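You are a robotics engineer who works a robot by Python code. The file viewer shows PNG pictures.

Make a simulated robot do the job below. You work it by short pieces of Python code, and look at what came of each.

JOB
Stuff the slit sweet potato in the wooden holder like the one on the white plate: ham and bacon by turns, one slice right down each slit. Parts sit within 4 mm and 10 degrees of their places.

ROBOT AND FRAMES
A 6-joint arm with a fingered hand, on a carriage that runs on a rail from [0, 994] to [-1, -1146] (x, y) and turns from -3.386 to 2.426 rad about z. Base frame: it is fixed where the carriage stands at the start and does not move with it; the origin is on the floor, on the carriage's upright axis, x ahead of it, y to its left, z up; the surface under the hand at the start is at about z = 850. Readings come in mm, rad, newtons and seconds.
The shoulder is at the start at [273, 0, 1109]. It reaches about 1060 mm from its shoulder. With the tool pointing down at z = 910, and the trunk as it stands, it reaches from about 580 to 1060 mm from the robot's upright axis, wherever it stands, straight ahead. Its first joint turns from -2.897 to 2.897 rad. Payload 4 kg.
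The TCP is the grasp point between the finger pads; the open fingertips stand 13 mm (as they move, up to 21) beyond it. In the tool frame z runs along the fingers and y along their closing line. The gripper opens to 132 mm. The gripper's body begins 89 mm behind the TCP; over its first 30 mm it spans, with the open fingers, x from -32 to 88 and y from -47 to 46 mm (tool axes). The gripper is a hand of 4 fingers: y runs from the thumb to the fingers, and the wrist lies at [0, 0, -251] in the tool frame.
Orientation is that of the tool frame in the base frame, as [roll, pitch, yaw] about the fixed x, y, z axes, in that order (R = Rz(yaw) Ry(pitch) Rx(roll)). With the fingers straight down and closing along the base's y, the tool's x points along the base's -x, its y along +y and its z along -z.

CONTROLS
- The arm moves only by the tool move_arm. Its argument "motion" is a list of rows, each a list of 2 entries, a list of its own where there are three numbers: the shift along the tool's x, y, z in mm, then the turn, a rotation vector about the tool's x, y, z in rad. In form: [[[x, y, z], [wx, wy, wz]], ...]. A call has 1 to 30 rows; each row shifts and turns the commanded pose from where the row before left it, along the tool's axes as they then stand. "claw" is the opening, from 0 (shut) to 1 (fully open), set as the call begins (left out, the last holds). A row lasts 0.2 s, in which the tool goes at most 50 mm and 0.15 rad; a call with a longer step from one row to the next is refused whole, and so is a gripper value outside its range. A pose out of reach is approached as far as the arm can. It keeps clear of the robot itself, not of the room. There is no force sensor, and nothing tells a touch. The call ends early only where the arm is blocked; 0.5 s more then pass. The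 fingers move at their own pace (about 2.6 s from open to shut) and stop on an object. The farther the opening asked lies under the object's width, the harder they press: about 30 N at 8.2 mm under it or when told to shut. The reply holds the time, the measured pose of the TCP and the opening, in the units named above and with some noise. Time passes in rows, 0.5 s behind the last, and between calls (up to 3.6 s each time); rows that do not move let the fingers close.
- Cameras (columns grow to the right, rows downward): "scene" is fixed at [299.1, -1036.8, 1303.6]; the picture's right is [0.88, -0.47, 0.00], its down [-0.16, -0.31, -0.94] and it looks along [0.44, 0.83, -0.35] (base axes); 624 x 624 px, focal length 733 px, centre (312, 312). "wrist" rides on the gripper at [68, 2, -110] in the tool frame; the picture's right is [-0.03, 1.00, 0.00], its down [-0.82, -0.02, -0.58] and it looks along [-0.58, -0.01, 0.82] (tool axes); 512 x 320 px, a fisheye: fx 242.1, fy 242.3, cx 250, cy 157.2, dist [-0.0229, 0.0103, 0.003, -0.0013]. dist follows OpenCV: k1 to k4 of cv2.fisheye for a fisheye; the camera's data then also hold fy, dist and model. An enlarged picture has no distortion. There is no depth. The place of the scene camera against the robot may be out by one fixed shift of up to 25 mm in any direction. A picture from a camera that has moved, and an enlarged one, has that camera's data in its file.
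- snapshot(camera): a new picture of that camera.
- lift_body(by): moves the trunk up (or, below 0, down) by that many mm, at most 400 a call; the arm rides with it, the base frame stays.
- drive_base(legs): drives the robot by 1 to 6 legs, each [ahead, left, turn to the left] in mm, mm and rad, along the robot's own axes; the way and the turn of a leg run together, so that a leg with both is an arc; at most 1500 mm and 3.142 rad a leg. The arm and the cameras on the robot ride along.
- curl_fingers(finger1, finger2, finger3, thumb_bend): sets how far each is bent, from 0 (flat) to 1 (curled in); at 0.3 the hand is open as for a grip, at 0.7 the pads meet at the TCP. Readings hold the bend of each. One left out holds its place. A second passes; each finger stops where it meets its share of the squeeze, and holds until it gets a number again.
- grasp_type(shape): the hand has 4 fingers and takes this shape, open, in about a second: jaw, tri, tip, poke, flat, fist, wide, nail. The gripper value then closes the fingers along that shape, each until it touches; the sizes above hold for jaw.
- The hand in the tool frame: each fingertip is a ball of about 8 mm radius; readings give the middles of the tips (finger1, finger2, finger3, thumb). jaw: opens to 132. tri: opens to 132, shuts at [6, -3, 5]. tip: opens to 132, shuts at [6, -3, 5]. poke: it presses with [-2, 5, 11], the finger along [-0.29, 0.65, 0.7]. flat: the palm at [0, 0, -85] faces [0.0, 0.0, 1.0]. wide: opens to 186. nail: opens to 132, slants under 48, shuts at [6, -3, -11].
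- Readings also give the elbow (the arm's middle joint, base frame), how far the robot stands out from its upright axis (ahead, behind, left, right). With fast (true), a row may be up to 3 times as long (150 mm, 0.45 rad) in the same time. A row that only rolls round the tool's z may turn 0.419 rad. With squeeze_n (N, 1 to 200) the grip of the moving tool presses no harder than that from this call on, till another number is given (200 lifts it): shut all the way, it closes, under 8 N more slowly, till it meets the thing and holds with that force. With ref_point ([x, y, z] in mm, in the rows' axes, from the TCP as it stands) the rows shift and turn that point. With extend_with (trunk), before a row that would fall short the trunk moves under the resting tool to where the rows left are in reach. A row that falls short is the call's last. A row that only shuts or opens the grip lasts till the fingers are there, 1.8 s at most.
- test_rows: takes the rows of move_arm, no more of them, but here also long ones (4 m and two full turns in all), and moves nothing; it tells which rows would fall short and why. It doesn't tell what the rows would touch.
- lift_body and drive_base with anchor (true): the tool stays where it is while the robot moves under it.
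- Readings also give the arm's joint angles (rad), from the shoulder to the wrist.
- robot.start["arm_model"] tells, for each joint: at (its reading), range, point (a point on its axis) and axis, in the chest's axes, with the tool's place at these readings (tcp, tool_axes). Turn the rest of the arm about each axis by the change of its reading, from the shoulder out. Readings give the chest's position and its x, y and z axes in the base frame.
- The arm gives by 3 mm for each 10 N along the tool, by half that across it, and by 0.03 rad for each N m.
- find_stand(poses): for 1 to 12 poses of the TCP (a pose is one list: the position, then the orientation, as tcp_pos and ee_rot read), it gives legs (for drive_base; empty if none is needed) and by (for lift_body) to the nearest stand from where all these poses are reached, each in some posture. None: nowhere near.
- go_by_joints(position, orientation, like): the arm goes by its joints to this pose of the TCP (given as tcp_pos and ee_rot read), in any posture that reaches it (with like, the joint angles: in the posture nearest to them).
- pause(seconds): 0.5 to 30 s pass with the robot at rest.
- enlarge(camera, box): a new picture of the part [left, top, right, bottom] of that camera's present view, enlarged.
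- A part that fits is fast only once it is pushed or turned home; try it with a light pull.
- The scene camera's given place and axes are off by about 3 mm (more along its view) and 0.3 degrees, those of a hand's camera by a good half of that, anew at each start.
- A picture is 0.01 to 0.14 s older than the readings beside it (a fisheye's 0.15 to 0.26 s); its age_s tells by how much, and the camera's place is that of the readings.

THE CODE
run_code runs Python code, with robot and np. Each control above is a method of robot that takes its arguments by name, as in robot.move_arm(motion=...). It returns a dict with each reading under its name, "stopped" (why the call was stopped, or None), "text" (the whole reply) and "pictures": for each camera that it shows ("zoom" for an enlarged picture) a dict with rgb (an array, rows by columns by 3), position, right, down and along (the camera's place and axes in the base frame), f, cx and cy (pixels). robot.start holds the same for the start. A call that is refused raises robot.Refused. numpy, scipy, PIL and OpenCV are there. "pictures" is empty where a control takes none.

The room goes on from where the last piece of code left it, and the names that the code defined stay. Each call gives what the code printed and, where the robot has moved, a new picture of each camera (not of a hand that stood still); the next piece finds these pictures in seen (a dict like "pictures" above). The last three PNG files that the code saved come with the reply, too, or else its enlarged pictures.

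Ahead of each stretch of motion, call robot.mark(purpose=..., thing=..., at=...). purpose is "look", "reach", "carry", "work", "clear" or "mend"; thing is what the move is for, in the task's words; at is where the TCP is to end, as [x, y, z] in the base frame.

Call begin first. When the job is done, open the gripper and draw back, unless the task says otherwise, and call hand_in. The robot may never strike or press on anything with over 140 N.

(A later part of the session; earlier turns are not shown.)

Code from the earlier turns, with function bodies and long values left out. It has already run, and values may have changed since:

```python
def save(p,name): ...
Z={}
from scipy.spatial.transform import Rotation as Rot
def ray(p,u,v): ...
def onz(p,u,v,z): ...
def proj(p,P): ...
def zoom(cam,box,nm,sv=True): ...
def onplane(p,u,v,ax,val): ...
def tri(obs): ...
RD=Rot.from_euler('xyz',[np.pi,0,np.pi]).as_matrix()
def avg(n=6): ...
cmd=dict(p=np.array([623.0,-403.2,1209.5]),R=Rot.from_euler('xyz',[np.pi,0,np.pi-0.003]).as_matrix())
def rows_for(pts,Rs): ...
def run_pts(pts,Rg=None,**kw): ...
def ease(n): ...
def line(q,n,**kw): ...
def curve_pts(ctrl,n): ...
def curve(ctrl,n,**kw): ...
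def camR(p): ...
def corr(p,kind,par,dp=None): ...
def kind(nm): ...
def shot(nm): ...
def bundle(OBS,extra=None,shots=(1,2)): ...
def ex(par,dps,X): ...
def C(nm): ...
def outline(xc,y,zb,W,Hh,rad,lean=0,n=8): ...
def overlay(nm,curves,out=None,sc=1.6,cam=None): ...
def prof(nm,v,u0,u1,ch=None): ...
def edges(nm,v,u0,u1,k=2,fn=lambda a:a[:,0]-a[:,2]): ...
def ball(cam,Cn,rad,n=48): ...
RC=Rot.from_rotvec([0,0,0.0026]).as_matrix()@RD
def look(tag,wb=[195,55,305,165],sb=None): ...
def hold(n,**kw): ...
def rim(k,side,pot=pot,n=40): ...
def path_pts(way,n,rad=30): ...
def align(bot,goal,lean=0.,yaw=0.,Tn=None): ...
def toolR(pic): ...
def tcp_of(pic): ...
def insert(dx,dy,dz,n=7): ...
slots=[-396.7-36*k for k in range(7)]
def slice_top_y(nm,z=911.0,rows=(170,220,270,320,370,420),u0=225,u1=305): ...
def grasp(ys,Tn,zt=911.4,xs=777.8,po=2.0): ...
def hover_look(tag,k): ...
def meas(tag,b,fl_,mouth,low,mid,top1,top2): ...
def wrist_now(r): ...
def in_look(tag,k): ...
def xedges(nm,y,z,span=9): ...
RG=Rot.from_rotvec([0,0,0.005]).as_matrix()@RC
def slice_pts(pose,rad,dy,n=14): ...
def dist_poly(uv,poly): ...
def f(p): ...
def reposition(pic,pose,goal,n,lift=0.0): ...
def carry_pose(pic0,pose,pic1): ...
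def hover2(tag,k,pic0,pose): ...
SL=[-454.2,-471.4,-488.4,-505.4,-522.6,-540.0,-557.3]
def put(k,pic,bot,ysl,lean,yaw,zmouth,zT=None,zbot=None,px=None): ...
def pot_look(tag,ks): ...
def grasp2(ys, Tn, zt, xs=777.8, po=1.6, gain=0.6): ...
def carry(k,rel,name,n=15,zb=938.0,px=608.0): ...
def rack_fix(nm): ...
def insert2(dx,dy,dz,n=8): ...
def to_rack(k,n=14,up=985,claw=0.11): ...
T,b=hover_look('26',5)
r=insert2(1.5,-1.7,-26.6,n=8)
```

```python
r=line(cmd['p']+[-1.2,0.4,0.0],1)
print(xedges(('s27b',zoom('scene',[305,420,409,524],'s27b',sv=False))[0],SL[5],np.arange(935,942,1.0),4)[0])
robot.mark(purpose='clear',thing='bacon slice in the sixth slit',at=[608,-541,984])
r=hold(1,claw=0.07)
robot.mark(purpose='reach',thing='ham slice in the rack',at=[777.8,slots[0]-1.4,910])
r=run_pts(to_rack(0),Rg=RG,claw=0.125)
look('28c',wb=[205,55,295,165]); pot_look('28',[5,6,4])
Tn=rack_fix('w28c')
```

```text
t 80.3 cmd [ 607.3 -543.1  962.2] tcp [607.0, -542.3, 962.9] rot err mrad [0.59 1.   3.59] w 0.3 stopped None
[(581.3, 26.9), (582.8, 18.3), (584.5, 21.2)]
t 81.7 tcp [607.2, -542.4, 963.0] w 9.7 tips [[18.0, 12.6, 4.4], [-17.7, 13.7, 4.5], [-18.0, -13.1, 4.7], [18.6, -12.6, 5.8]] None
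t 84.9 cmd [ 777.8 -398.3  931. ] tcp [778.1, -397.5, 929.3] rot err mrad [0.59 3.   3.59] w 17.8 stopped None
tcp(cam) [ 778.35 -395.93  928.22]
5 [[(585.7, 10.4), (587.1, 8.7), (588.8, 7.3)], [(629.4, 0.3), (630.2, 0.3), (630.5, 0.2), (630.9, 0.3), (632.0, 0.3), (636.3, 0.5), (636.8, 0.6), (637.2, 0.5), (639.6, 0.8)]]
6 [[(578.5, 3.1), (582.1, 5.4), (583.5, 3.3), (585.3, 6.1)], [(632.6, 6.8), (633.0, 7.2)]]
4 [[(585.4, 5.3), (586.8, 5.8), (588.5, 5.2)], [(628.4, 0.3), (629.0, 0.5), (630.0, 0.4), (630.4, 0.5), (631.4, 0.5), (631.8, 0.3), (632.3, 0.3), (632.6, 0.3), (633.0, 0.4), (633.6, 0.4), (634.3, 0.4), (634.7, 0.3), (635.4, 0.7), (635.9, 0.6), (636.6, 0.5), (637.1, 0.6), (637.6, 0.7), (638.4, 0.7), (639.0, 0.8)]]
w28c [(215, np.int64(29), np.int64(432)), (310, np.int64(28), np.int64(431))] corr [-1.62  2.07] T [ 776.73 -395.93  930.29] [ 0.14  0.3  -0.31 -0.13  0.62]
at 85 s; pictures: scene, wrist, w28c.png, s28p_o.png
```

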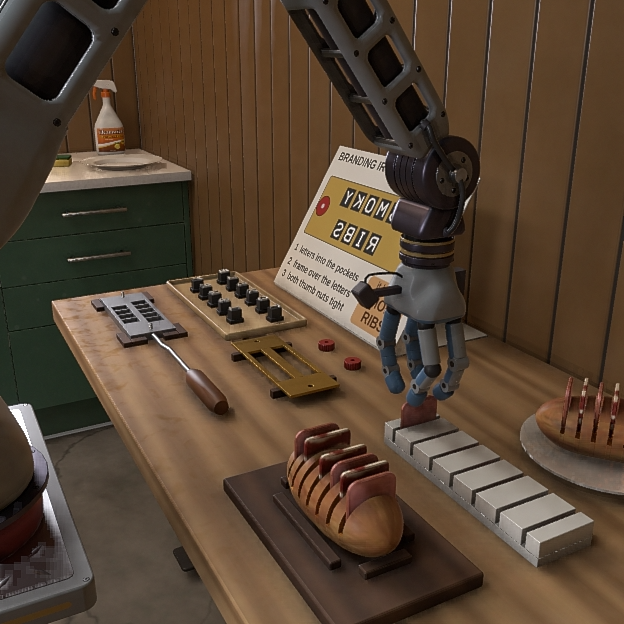

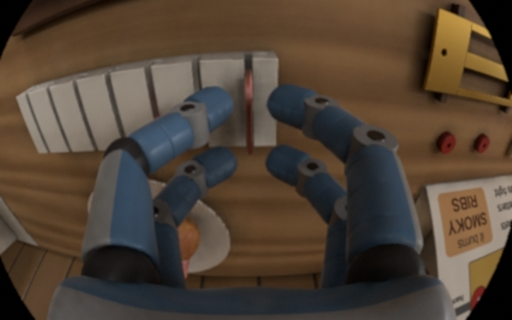

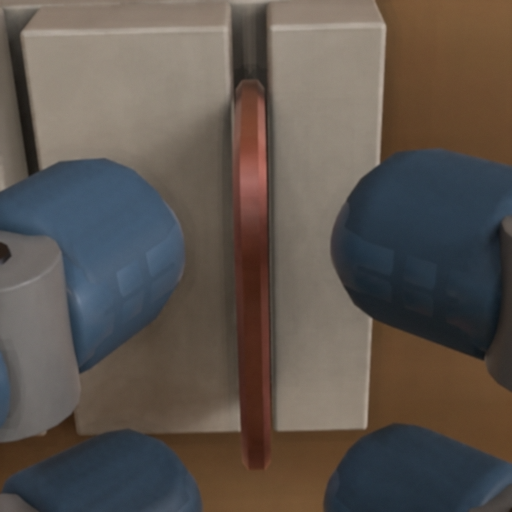

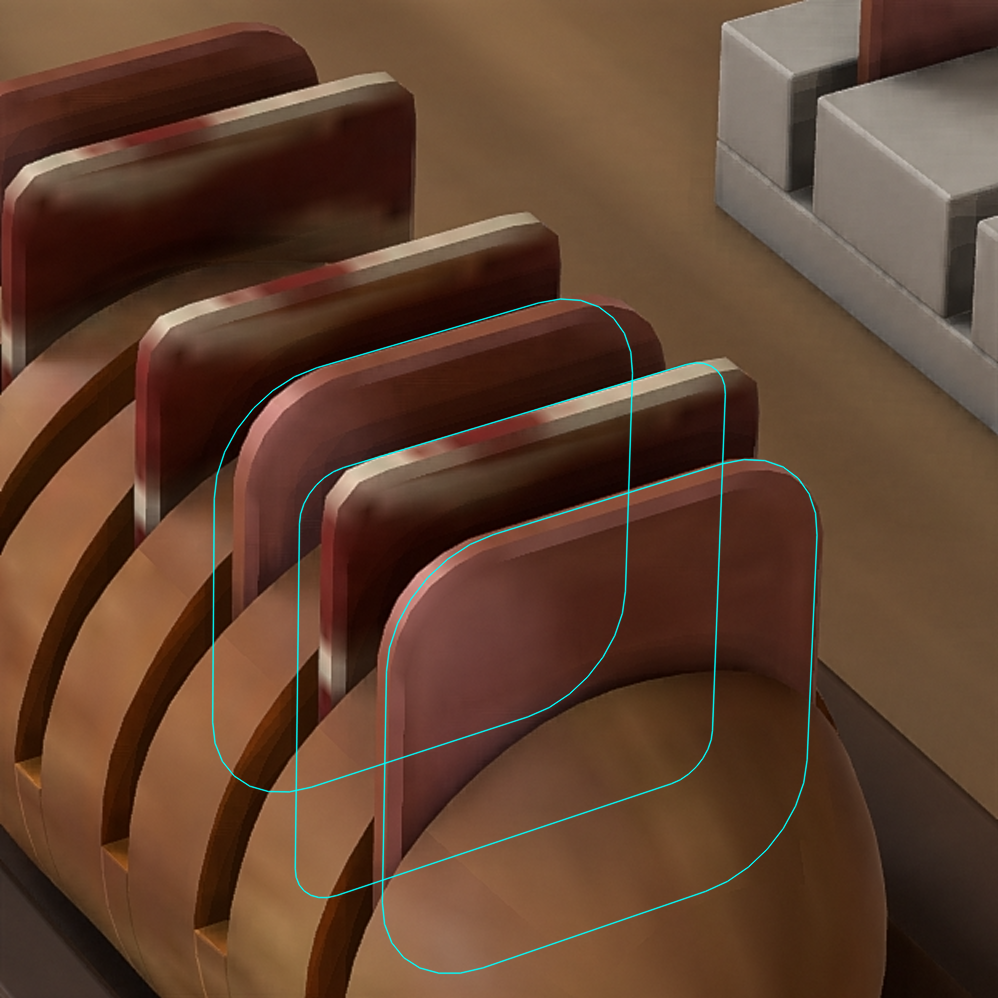

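```python
ys=onz(C('w28c'),252,250,909)[1]; off=ys-tcp_of(Z['w28c'])[1]; print(off)
r=line(cmd['p']+[0.8,off-1.3,909.3-930.0],5)
zoom('wrist',[205,40,295,165],'w29c')
c=C('w29c'); print(tcp_of(Z['w29c']))
```

```text
0.009179738360728606
t 86.2 cmd [ 778.6  -399.59  910.3 ] tcp [778.9, -397.8, 909.1] rot err mrad [0.59 3.   3.59] w 17.8 stopped None
[ 778.47 -397.34  909.  ]
at 86 s; pictures: scene, wrist, w29c.png
```

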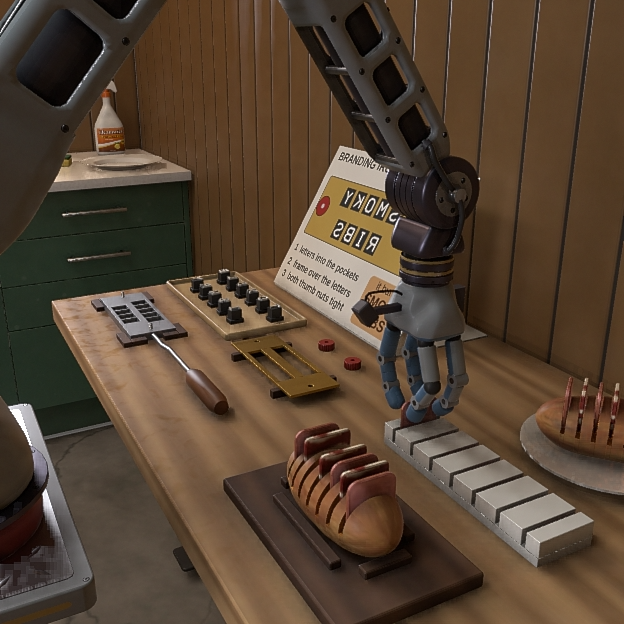

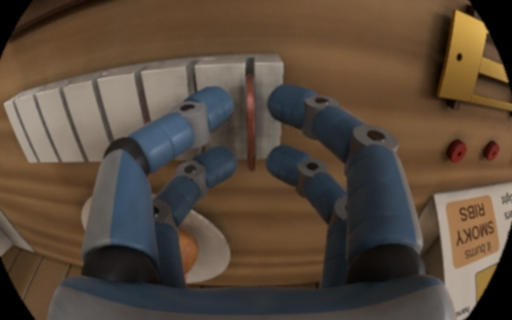

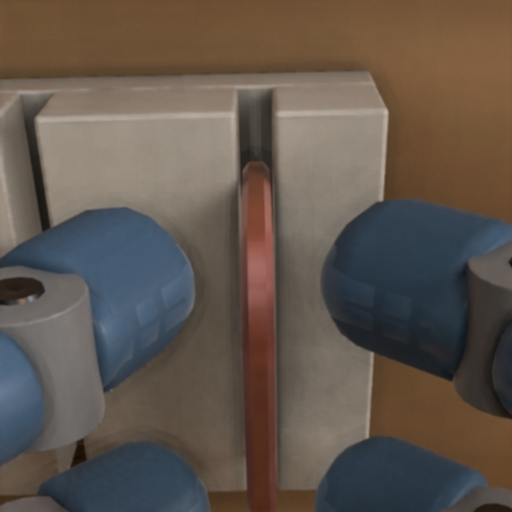

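```python
e1=onz(c,200,117,878.3); e2=onz(c,310,489,878.3); print(e1,e2)
Tx=tcp_of(Z['w29c'])[0]+778.25-(e1[0]+e2[0])/2; print('true x',Tx)
if abs(Tx-777.8)<1.6:
    r=hold(1,claw=0.0,squeeze_n=9)
    r=carry(2,[Tx-777.8,-1.0,48.6],'ham slice to the third slit',zb=938.5,px=606.5,n=15)
    T,b=hover_look('30',2); print(r['fingertips'])
```

```text
[ 743.33 -404.66  878.3 ] [ 812.09 -387.4   878.3 ]
true x 779.0093202678395
t 87.5 tcp [779.0, -397.7, 908.7] w 2.3 tips [[17.8, 7.3, 4.8], [-18.2, 7.9, 5.1], [-18.0, -7.5, 5.7], [19.3, -8.6, 4.5]] None
t 90.8 cmd [ 607.71 -490.    987.4 ] tcp [608.0, -487.8, 988.6] rot err mrad [0.59 1.   4.59] w 2.3 stopped None
T [ 606.91 -488.65  987.52] rot [ 1.89 -1.81  3.49]
predicted bottom [ 605.7  -487.65  938.92]
[[17.8, 7.3, 4.8], [-18.0, 7.4, 4.1], [-18.0, -7.5, 5.7], [19.2, -8.0, 5.1]]
at 91 s; pictures: scene, wrist, w30c.png, w30d.png, s30c_o.png
```

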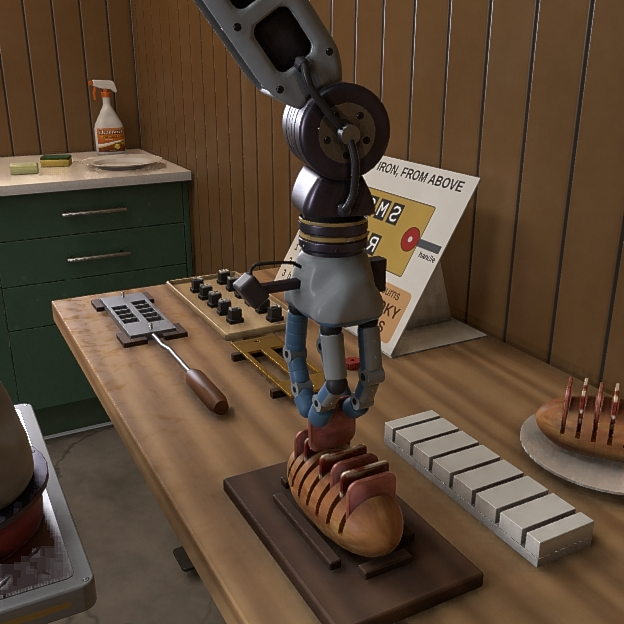

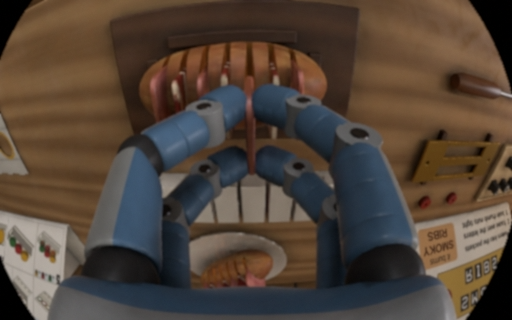

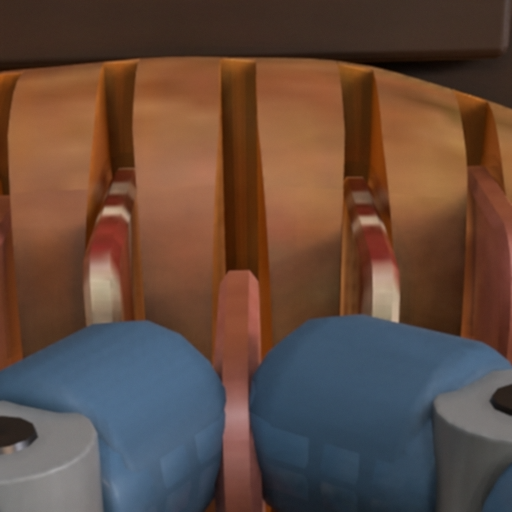

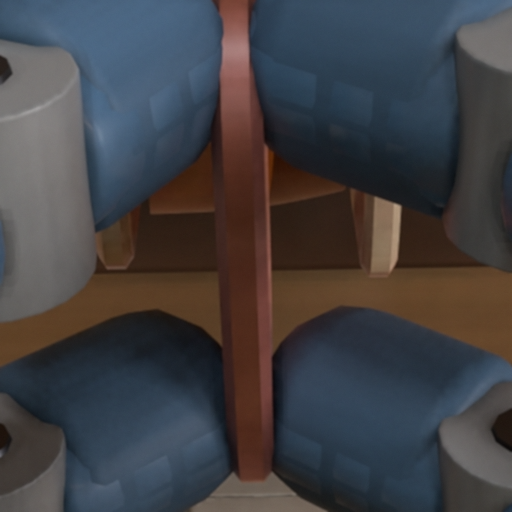

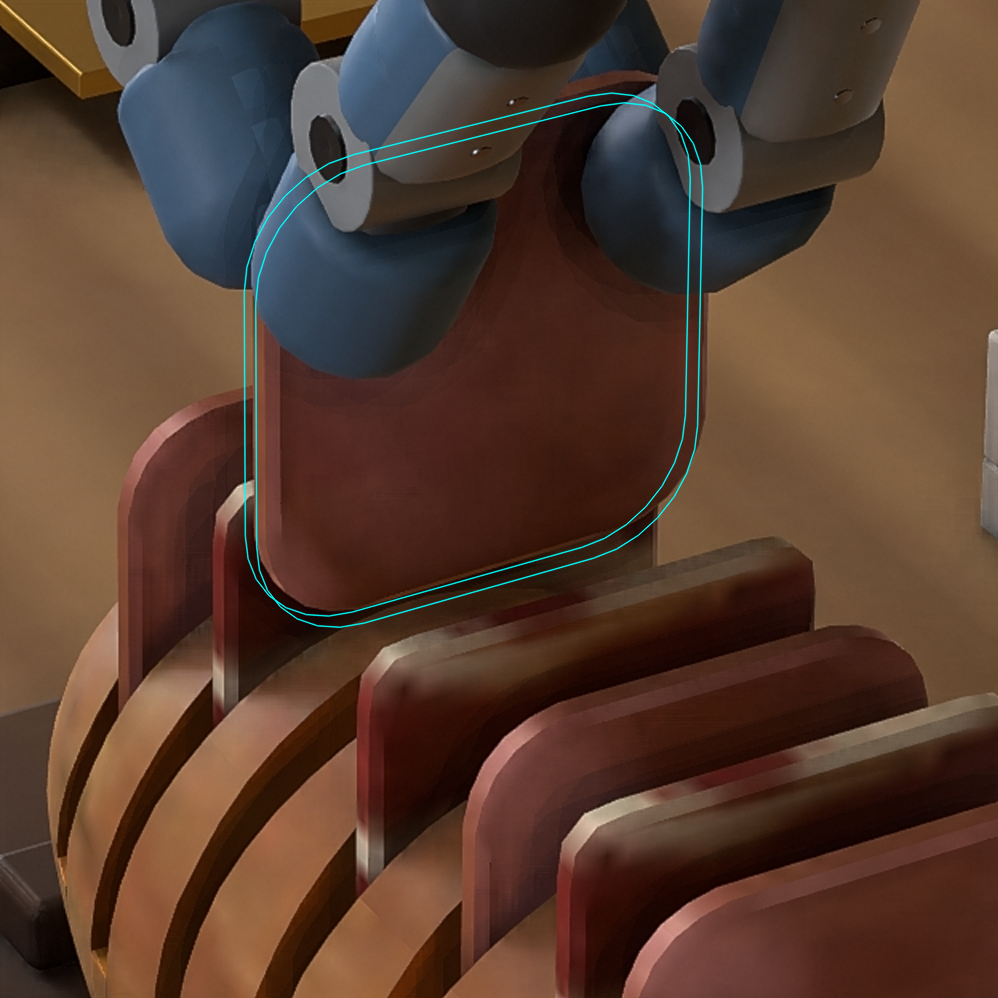

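```python
b=b+[0.7,0,2.0]
meas('30',b,[(221,59),(256,60)],[(215,270),(268,270)],(239,277),(237,340),(244,250),(254,460))
print(xedges('s30c',-488.3,np.arange(955,962,1.0),5))
```

```text
floor [ 567.29 -490.39  896.  ] [ 567.53 -485.34  896.  ] mid -487.8664589524482
mouth [ 588.51 -491.51  926.  ] [ 588.67 -484.37  926.  ] mid -487.9428064856434
low [ 581.6  -488.13  952.66] mid [ 581.2  -488.32  974.85]
top [ 600.41 -488.05  991.92] [ 624.2  -487.56  991.42]
[[(579.1, 5.9), (579.8, 5.0), (580.9, 7.7), (582.3, 5.2), (584.0, 12.5)], [(630.9, 7.4), (631.5, 11.8)]]
at 91 s; pictures: none, as the robot has not moved
```

```python
p0=cmd['p'].copy(); e=ease(8); Rg=Rot.from_rotvec([0,0,-0.017]).as_matrix()@cmd['R']
pts=[p0+np.array([0.2,0,-27.0*s_]) for s_ in e]
Rs=[Rot.from_rotvec([0,0,-0.017*min(1,(i+1)/3)]).as_matrix()@cmd['R'] for i in range(8)]
r=robot.move_arm(motion=rows_for(pts,Rs)); cmd['p']=pts[-1]; cmd['R']=Rs[-1]
print(r['tcp_pos'],r['stopped'],r['fingertips'])
in_look('31',2); print(tcp_of(Z['w31c']),xedges('s31c',SL[2],np.arange(935,942,1.0),5)[0])
```

```text
[609.0, -487.7, 959.6] None [[17.8, 7.3, 4.8], [-18.0, 7.4, 4.1], [-18.0, -7.5, 5.7], [19.2, -8.0, 5.1]]
[ 607.47 -487.06  958.13] [(579.2, 11.4), (581.0, 26.7), (582.2, 10.4), (583.9, 9.9)]
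at 93 s; pictures: scene, wrist, w31c.png, s31c.png
```

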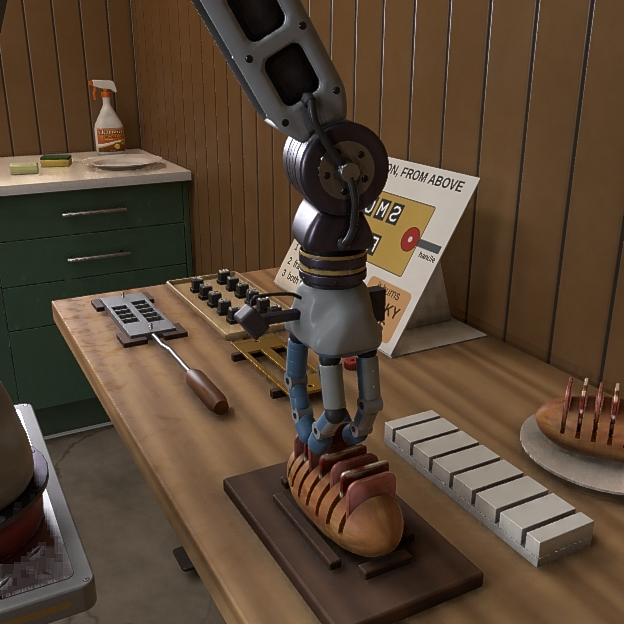

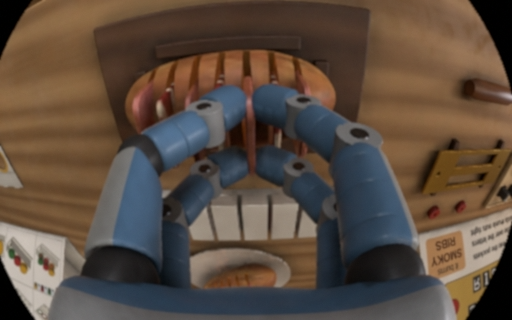

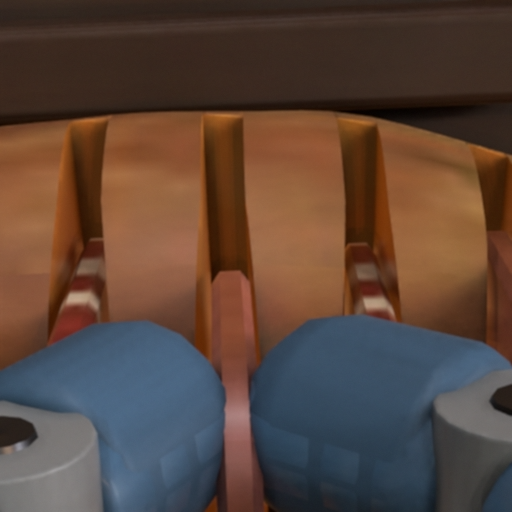

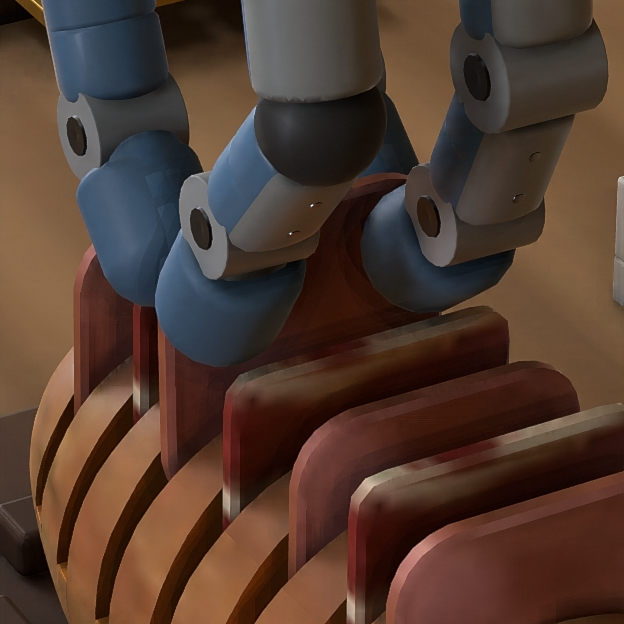

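```python
robot.mark(purpose='clear',thing='ham slice in the third slit',at=[630,-497,1060])
r=hold(1,claw=0.065)
in_look('32',2); print(xedges('s32c',SL[2],np.arange(926,933,1.0),6)[0])
```

```text
t 94.0 tcp [609.0, -487.6, 959.7] w 9.5 tips [[17.6, 11.0, 5.9], [-18.2, 11.1, 5.2], [-18.2, -10.6, 5.5], [18.9, -11.6, 5.0]] None
[(578.4, 3.8), (581.6, 1.2), (582.9, 3.7), (584.2, 3.3), (585.6, 3.1), (586.9, 3.3), (587.4, 2.9), (588.7, 2.5)]
at 94 s; pictures: scene, wrist, w32c.png, s32c.png
```

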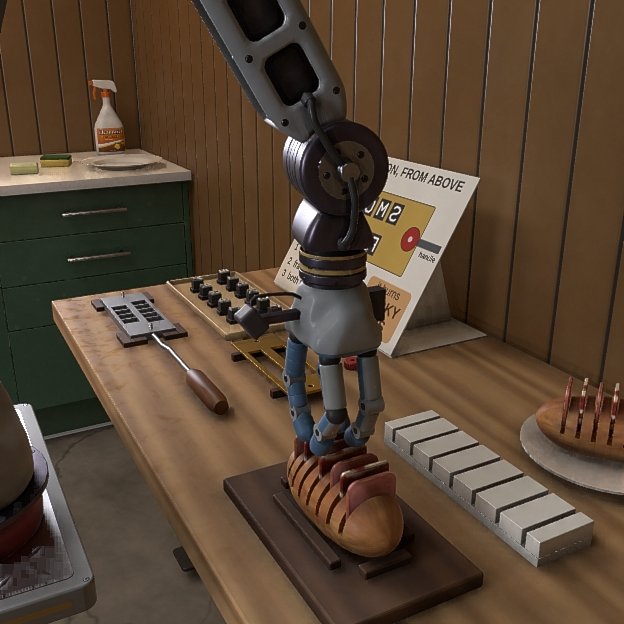

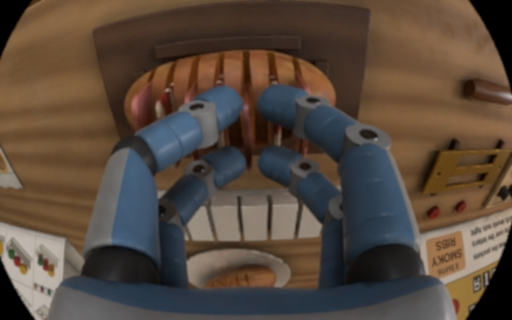

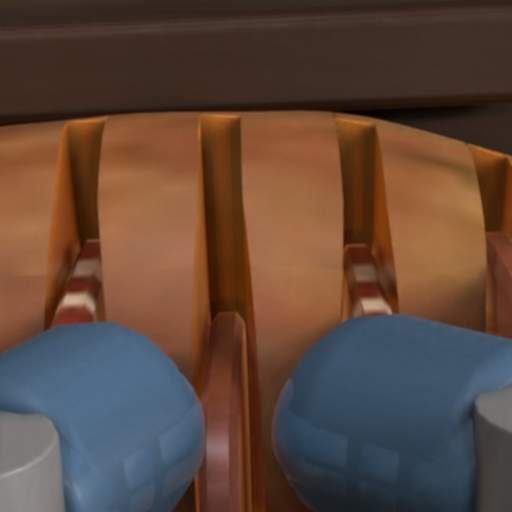

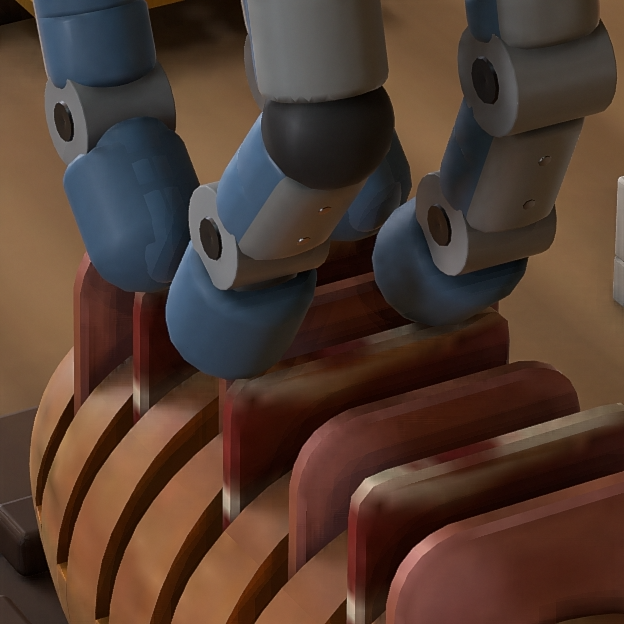

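```python
robot.mark(purpose='mend',thing='ham slice in the third slit, off centre',at=[608.8,-505.5,940])
inc=np.array([0,0.05,0.11]+[0.145]*9+[0.08,0.026]); 
yaw0=Rot.from_matrix(cmd['R']@RC.T).as_rotvec()[2]
ang=np.cumsum(inc)/inc.sum()*(-np.pi/2-yaw0)
p0=cmd['p'].copy(); q=np.array([612.0,-506.5,976.0]); e=ease(14)
zs=np.array([8,15,19,21,22,22,22,21.5,20.5,19,17.8,16.6,15.9,15.6])
pts=[np.array([p0[0]+(q[0]-p0[0])*s_,p0[1]+(q[1]-p0[1])*s_,p0[2]+dz]) for s_,dz in zip(e,zs)]
Rs=[Rot.from_rotvec([0,0,a]).as_matrix()@cmd['R'] for a in ang]
rows=rows_for(pts,Rs)
t=robot.test_rows(motion=rows); print(t['text'])
```

```text
every row is in reach
fingertips at the last pose, as now bent (base frame): [[623.0, -487.0, 970.0], [623.0, -523.0, 970.0], [599.0, -523.0, 970.0], [599.0, -486.0, 970.0]]
at 94 s; pictures: scene, wrist
```

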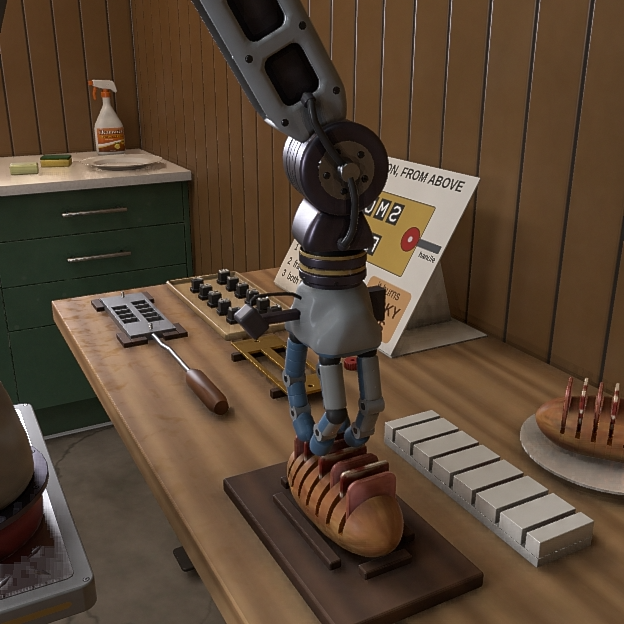

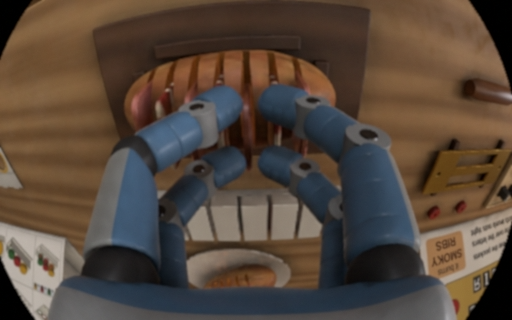

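```python
r=robot.move_arm(motion=rows,claw=0.62); cmd['p']=pts[-1]; cmd['R']=Rs[-1]; print(r['text'])
zoom('wrist',[170,20,335,185],'w33c'); zoom('scene',[285,395,405,515],'s33c')
print(tcp_of(Z['w33c']))
```

```text
time: 97.4
tcp_pos: [610.7, -504.6, 975.4]
ee_rot: [-3.141, 0.001, 1.573]
gripper_width: 81.8
shape: jaw
bend: [0.45, 0.45, 0.45, 0.46]
fingertips: [[18.5, 49.4, 4.6], [-18.4, 49.4, 7.2], [-18.7, -48.9, 6.8], [19.0, -48.2, 5.5]]
joint angles: [0.291, 0.178, 0.0, 2.384, 0.0, 0.579, -0.298]
elbow: [382.7, -435.9, 1520.6]
joints allow a turn about the tool's z of: [3.316, -2.618]
trunk travel left (down, up): [-425.0, 203.0]
robot x, y, heading: [-2.6, -401.7, -0.003]
stands out: [684.0, 300.0, 1626.0, 975.0]
chest position: [272.2, -402.1, 1109.6]
chest axes: [[1.0, -0.0032, 0.0], [0.0032, 1.0, 0.0], [0.0, 0.0, 1.0]]
[ 611.34 -503.79  974.25]
at 97 s; pictures: scene, wrist, w33c.png, s33c.png
```

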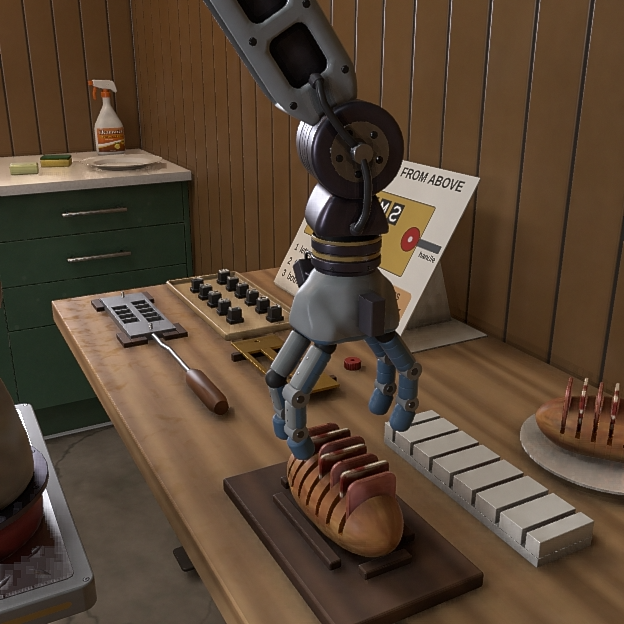

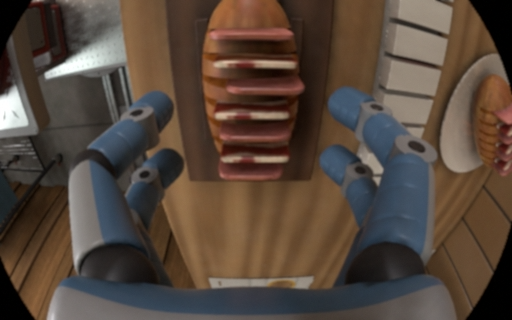

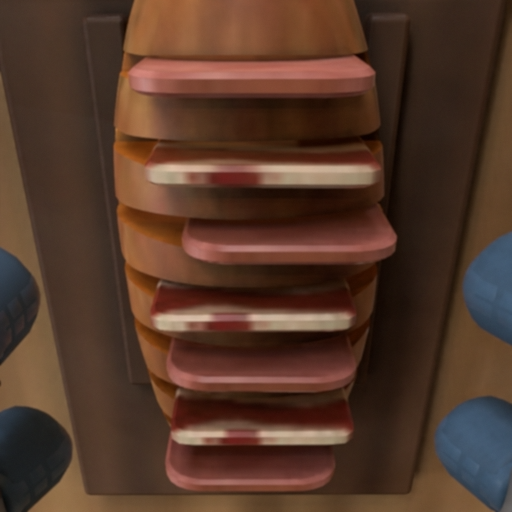

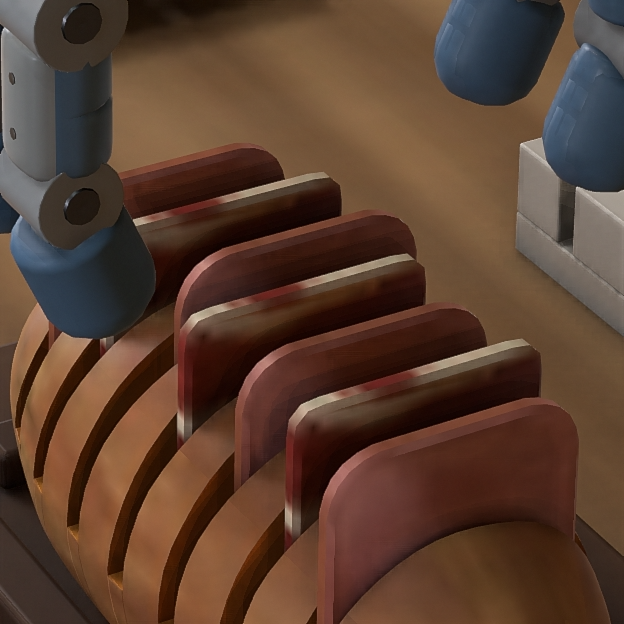

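```python
c=C('w33c')
sl={0:((130,78),(375,77)),1:((146,172),(379,171)),2:((183,238),(396,240)),3:((152,318),(356,316)),4:((167,366),(357,367)),5:((171,433),(353,431)),6:((166,463),(335,463))}
for k,(a,bb) in sl.items():
    z=936 if k%2==0 else 942
    A=onz(c,*a,z);B=onz(c,*bb,z); print(k,A,B,(A[0]+B[0])/2,B[0]-A[0])
for a,bb in [((124,52),(367,52)),((115,135),(380,135)),((114,180),(384,180)),((118,230),(383,230))]:
    A=onz(c,*a,906);B=onz(c,*bb,906); print('potato',A,B,(A[0]+B[0])/2)
A=onz(c,84,18,874);B=onz(c,408,15,874); print('rails',A,B,(A+B)/2)
A=onz(c,84,493,866.3);B=onz(c,410,492,866.3); print('board',A,B,(A+B)/2)
for uv in [(39,292),(464,285),(72,452),(436,440)]: print('tip',onz(c,*uv,974.3-6))
```

```text
0 [ 588.59 -450.94  936.  ] [ 639.19 -451.97  936.  ] 613.8878310550764 50.59996136206223
1 [ 590.68 -468.04  942.  ] [ 640.64 -469.04  942.  ] 615.6592311047878 49.9586609452964
2 [ 596.78 -484.45  936.  ] [ 647.35 -486.16  936.  ] 622.0650158851871 50.57511473994873
3 [ 588.18 -502.07  942.  ] [ 638.27 -502.76  942.  ] 613.2243802628018 50.092677679667986
4 [ 589.6  -518.98  936.  ] [ 640.74 -520.54  936.  ] 615.1700883879314 51.13173420746159
5 [ 589.59 -536.85  942.  ] [ 640.07 -537.42  942.  ] 614.8278047245888 50.478581504032604
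6 [ 586.07 -552.1   936.  ] [ 636.67 -553.35  936.  ] 611.3725400989188 50.602860298551946
potato [ 582.93 -448.48  906.  ] [ 642.03 -449.9   906.  ] 612.4778842088109
potato [ 578.04 -466.94  906.  ] [ 647.01 -468.6   906.  ] 612.5279972144031
potato [ 576.15 -478.1   906.  ] [ 649.19 -479.87  906.  ] 612.670355657838
potato [ 575.3  -491.61  906.  ] [ 650.28 -493.43  906.  ] 612.7944585847538
rails [ 567.49 -442.4   874.  ] [ 657.9  -443.86  874.  ] [ 612.69 -443.13  874.  ]
board [ 534.37 -623.23  866.3 ] [ 682.9  -626.33  866.3 ] [ 608.63 -624.78  866.3 ]
tip [ 571.31 -483.74  968.3 ]
tip [ 654.08 -484.31  968.3 ]
tip [ 570.51 -522.98  968.3 ]
tip [ 654.21 -521.61  968.3 ]
at 97 s; pictures: none, as the robot has not moved
```

```python
r=robot.pause(seconds=0.6); print(r['tcp_pos'],r['ee_rot'],r['fingertips'])
zoom('wrist',[170,20,335,185],'w34c'); zoom('wrist',[195,15,315,115],'w34a'); zoom('wrist',[200,95,305,190],'w34b')
print(tcp_of(Z['w34c']),Rot.from_matrix(toolR(Z['w34c'])@RD.T).as_rotvec())
```

```text
[610.6, -504.7, 975.3] [-3.141, 0.0, 1.573] [[18.5, 49.4, 4.6], [-18.4, 49.4, 7.2], [-18.7, -48.9, 6.8], [19.0, -48.2, 5.5]]
[ 611.27 -503.79  974.15] [ 0.   -0.   -1.57]
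at 98 s; pictures: scene, wrist, w34c.png, w34a.png, w34b.png
```

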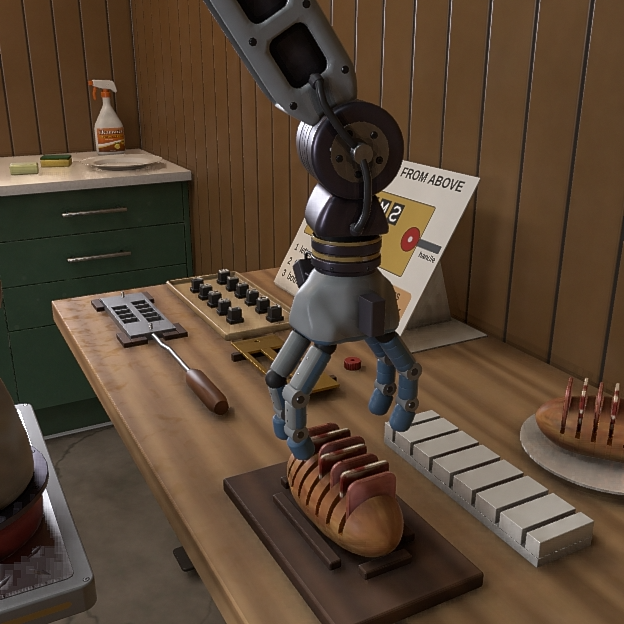

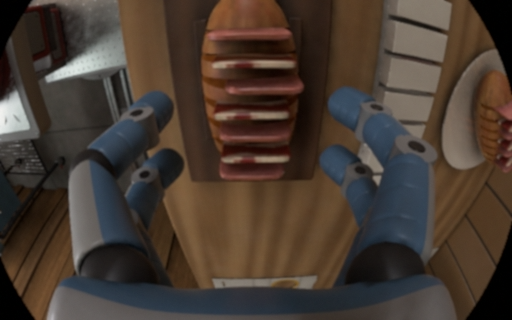

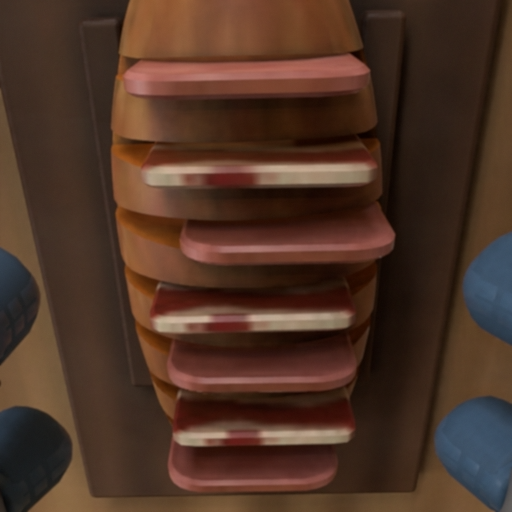

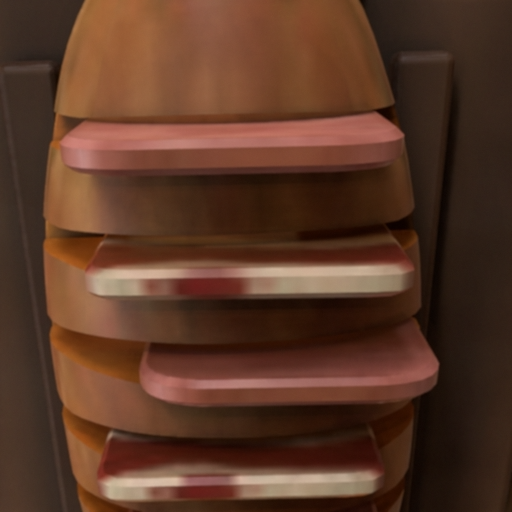

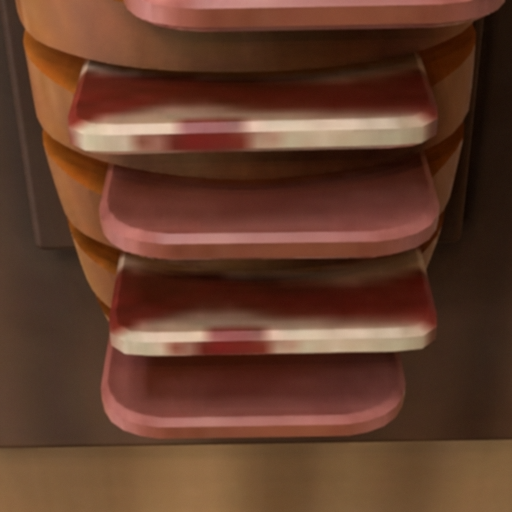

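```python
c=C('w34c'); ca=C('w34a'); cb=C('w34b')
sl={0:(ca,(61,150),(404,143)),1:(ca,(85,280),(414,272)),2:(ca,(139,375),(439,368)),3:(cb,(69,128),(438,123)),4:(cb,(100,212),(439,208)),5:(cb,(111,337),(437,330)),6:(cb,(101,390),(406,385))}
for k,(cc,a,bb) in sl.items():
    z=936 if k%2==0 else 942
    A=onz(cc,*a,z);B=onz(cc,*bb,z); print(k,A,B,round((A[0]+B[0])/2,2),round(B[0]-A[0],2))
for cc,a,bb in [(ca,(55,112),(394,105)),(ca,(44,214),(414,206)),(ca,(45,238),(419,231)),(cb,(24,30),(476,24)),(cb,(43,130),(465,124)),(cb,(70,226),(441,222))]:
    A=onz(cc,*a,900);B=onz(cc,*bb,900); print('potato',A,B,round((A[0]+B[0])/2,2))
A=onz(ca,3,66,874);B=onz(ca,453,54,874); print('rails',A,B,(A+B)/2)
A=onz(cb,35,245,874);B=onz(cb,464,239,874); print('rails',A,B,(A+B)/2)
A=onz(c,89,496,866.3);B=onz(c,415,490,866.3); print('board',A,B,(A+B)/2)
for uv in [(39,292),(464,285),(72,452),(436,440)]: print('tip',onz(c,*uv,974.3-6))
```

```text
0 [ 587.07 -451.51  936.  ] [ 637.93 -451.73  936.  ] 612.5 50.86
1 [ 589.42 -468.53  942.  ] [ 640.02 -468.5   942.  ] 614.72 50.6
2 [ 595.8  -485.53  936.  ] [ 646.92 -485.48  936.  ] 621.36 51.11
3 [ 587.63 -502.31  942.  ] [ 638.13 -502.71  942.  ] 612.88 50.5
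4 [ 589.69 -518.9   936.  ] [ 640.42 -519.37  936.  ] 615.05 50.73
5 [ 590.22 -537.67  942.  ] [ 640.67 -537.5   942.  ] 615.44 50.45
6 [ 586.61 -552.83  936.  ] [ 637.54 -552.95  936.  ] 612.07 50.92
potato [ 580.56 -449.34  900.  ] [ 641.68 -449.62  900.  ] 611.12
potato [ 576.11 -466.08  900.  ] [ 646.88 -466.27  900.  ] 611.5
potato [ 575.68 -470.34  900.  ] [ 648.28 -470.71  900.  ] 611.98
potato [ 574.64 -503.92  900.  ] [ 650.58 -504.59  900.  ] 612.61
potato [ 575.55 -522.28  900.  ] [ 650.39 -522.83  900.  ] 612.97
potato [ 578.17 -541.99  900.  ] [ 647.72 -542.72  900.  ] 612.94
rails [ 566.69 -443.13  874.  ] [ 656.8  -443.12  874.  ] [ 611.74 -443.13  874.  ]
rails [ 565.19 -561.55  874.  ] [ 657.94 -562.17  874.  ] [ 611.56 -561.86  874.  ]
board [ 536.5  -625.15  866.3 ] [ 685.12 -625.01  866.3 ] [ 610.81 -625.08  866.3 ]
tip [ 571.23 -483.77  968.3 ]
tip [ 653.94 -484.21  968.3 ]
tip [ 570.5  -522.99  968.3 ]
tip [ 654.13 -521.48  968.3 ]
at 98 s; pictures: none, as the robot has not moved
```

```python
r=line(cmd['p']+[-0.4,1.0,-36.0],7); print(r['fingertips'])
robot.pause(seconds=0.5)
zoom('wrist',[150,10,355,215],'w35c'); zoom('scene',[275,410,405,540],'s35c')
```

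```text
t 99.7 cmd [ 611.6 -505.5  940. ] tcp [610.9, -503.9, 939.1] rot err mrad [   -0.47     0.46 -1568.59] w 81.8 stopped None
[[18.5, 49.4, 4.6], [-18.4, 49.4, 7.2], [-18.7, -48.9, 6.8], [19.0, -48.2, 5.5]]
at 100 s; pictures: scene, wrist, w35c.png, s35c.png
```

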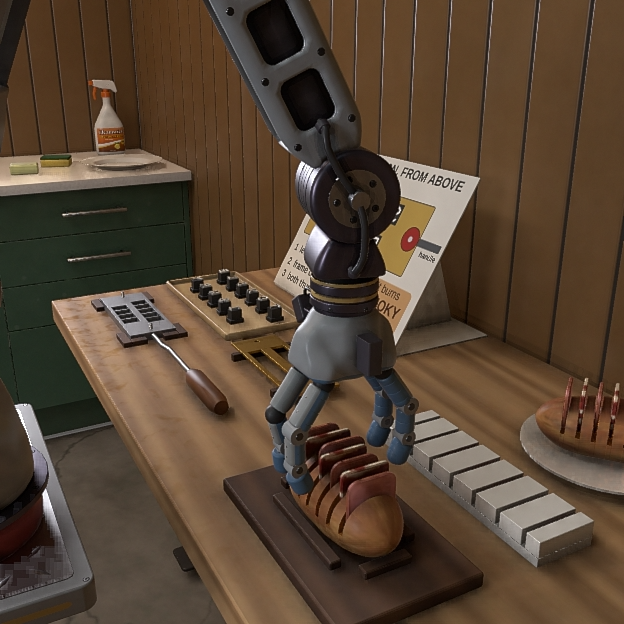

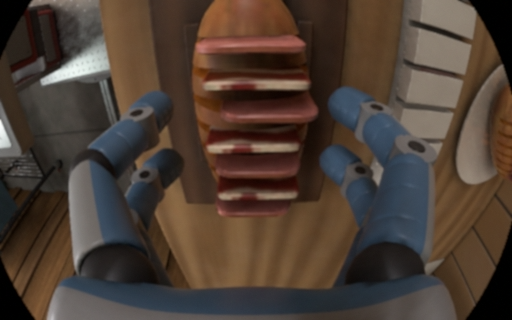

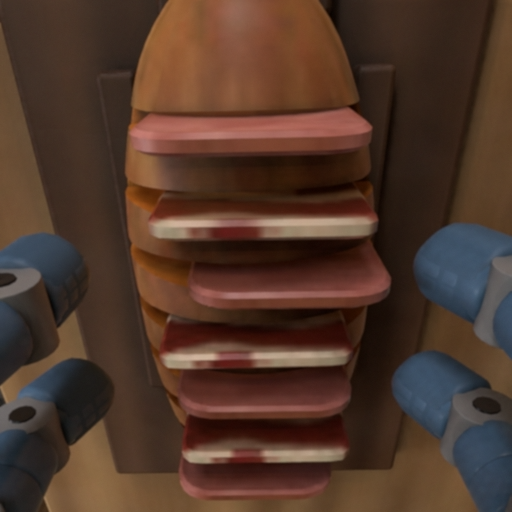

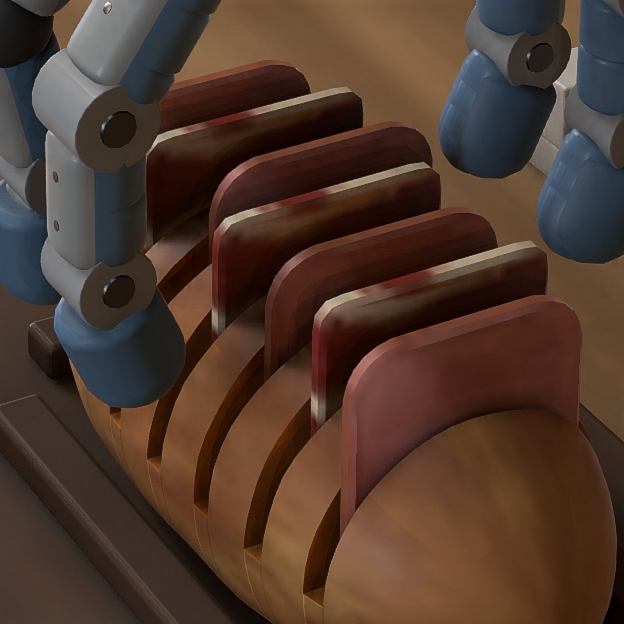

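```python
c=C('w35c'); T=tcp_of(Z['w35c']); print(T)
sl={0:((130,134),(372,131)),1:((149,226),(378,222)),2:((190,285),(391,282)),3:((160,355),(353,353)),4:((179,396),(350,396)),5:((182,452),(348,449)),6:((179,473),(331,470))}
for k,(a,bb) in sl.items():
    z=936.5 if k%2==0 else 942.5
    A=onz(c,*a,z);B=onz(c,*bb,z); print(k,A,B,round((A[0]+B[0])/2,2),round(B[0]-A[0],2))
for a,bb in [((131,106),(359,100)),((125,178),(372,172)),((126,190),(374,184)),((131,245),(371,240)),((142,305),(366,305))]:
    A=onz(c,*a,898);B=onz(c,*bb,898); print('potato',A,B,round((A[0]+B[0])/2,2))
A=onz(c,99,73,874);B=onz(c,394,66,874); print('rails',A,B,(A+B)/2)
A=onz(c,116,472,866.3);B=onz(c,393,467,866.3); print('board',A,B,(A+B)/2)
for uv in [(89,275),(415,268),(113,393),(392,384)]: print('tip',onz(c,*uv,T[2]-6))
```

```text
[ 610.98 -503.75  938.99]
0 [ 587.26 -452.08  936.5 ] [ 638.26 -452.62  936.5 ] 612.76 51.0
1 [ 589.8  -469.68  942.5 ] [ 640.51 -469.89  942.5 ] 615.16 50.71
2 [ 596.75 -486.74  936.5 ] [ 647.35 -487.02  936.5 ] 622.05 50.6
3 [ 587.89 -503.69  942.5 ] [ 638.54 -504.15  942.5 ] 613.21 50.65
4 [ 590.25 -521.97  936.5 ] [ 640.66 -523.05  936.5 ] 615.46 50.4
5 [ 590.09 -538.9   942.5 ] [ 640.59 -538.72  942.5 ] 615.34 50.5
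6 [ 586.84 -554.35  936.5 ] [ 637.45 -554.    936.5 ] 612.14 50.61
potato [ 579.99 -450.86  898.  ] [ 642.47 -450.78  898.  ] 611.23
potato [ 575.14 -469.53  898.  ] [ 648.36 -469.44  898.  ] 611.75
potato [ 574.86 -472.96  898.  ] [ 649.38 -472.85  898.  ] 612.12
potato [ 573.6  -489.97  898.  ] [ 650.62 -489.99  898.  ] 612.11
potato [ 573.93 -511.41  898.  ] [ 651.77 -513.09  898.  ] 612.85
rails [ 566.4  -444.22  874.  ] [ 656.88 -444.38  874.  ] [ 611.64 -444.3   874.  ]
board [ 536.75 -626.9   866.3 ] [ 685.88 -626.24  866.3 ] [ 611.32 -626.57  866.3 ]
tip [ 570.56 -485.01  932.99]
tip [ 653.96 -484.91  932.99]
tip [ 569.7  -523.1   932.99]
tip [ 653.61 -521.52  932.99]
at 100 s; pictures: none, as the robot has not moved
```

```python
r=hold(1,claw=0.392,squeeze_n=4)
r=robot.pause(seconds=0.5); print(r['gripper_width'],r['fingertips'])
zoom('wrist',[150,10,355,215],'w36c'); zoom('scene',[275,410,405,540],'s36c')
```

```text
t 101.5 tcp [610.9, -503.9, 939.2] w 50.5 tips [[18.1, 33.2, 4.8], [-17.9, 34.1, 4.5], [-17.8, -32.6, 5.0], [18.4, -32.5, 4.8]] None
51.1 [[17.9, 34.3, 4.7], [-17.9, 34.1, 4.5], [-18.9, -34.1, 5.3], [18.4, -32.5, 4.8]]
at 102 s; pictures: scene, wrist, w36c.png, s36c.png
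```

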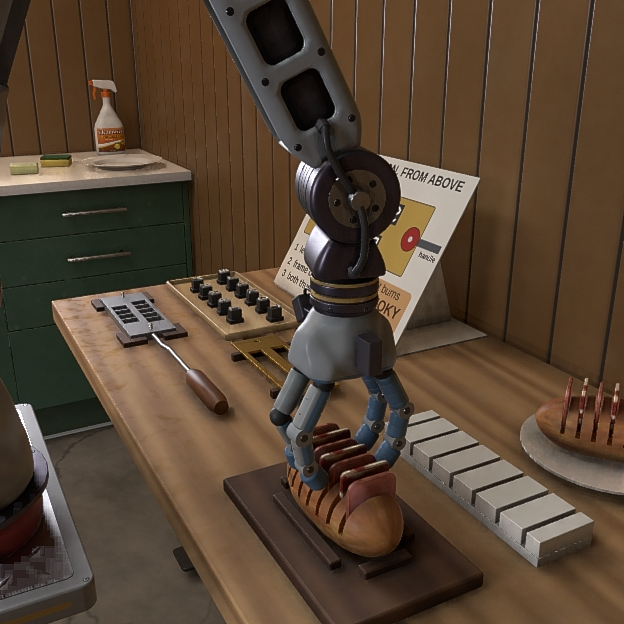

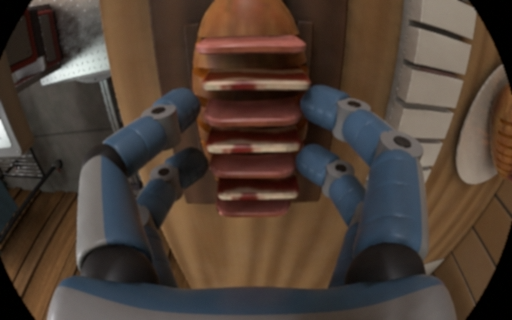

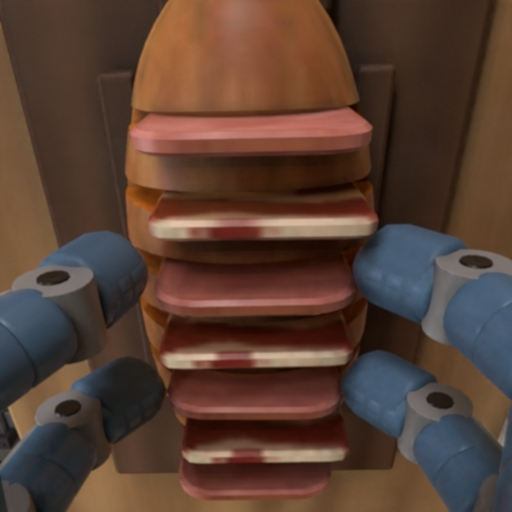

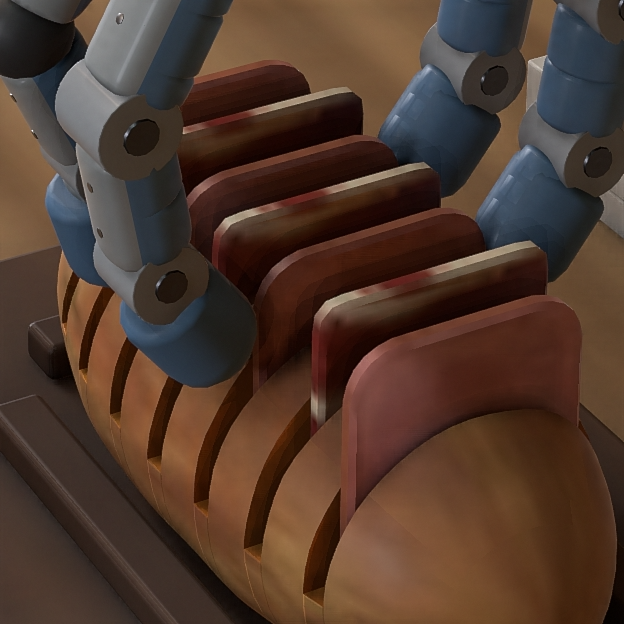

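```python
c=C('w36c')
for k,(a,bb) in {2:((156,288),(354,285)),4:((169,395),(341,394))}.items():
    A=onz(c,*a,936.5);B=onz(c,*bb,936.5); print(k,A,B,round((A[0]+B[0])/2,2),round(B[0]-A[0],2))
xs=[608.5,610.7,609.2,608.7,608.1,611.2,607.6]
overlay('s36c',[(outline(xs[k],SL[k]+1.2,895.7,50.8,51,12 if k%2==0 else 5)[:16],(0,255,255)) for k in range(7)],sc=2.0)
```

```text
2 [ 588.03 -487.42  936.5 ] [ 638.14 -487.68  936.5 ] 613.08 50.12
4 [ 587.31 -521.62  936.5 ] [ 637.95 -522.33  936.5 ] 612.63 50.64
at 102 s; pictures: s36c_o.png
```

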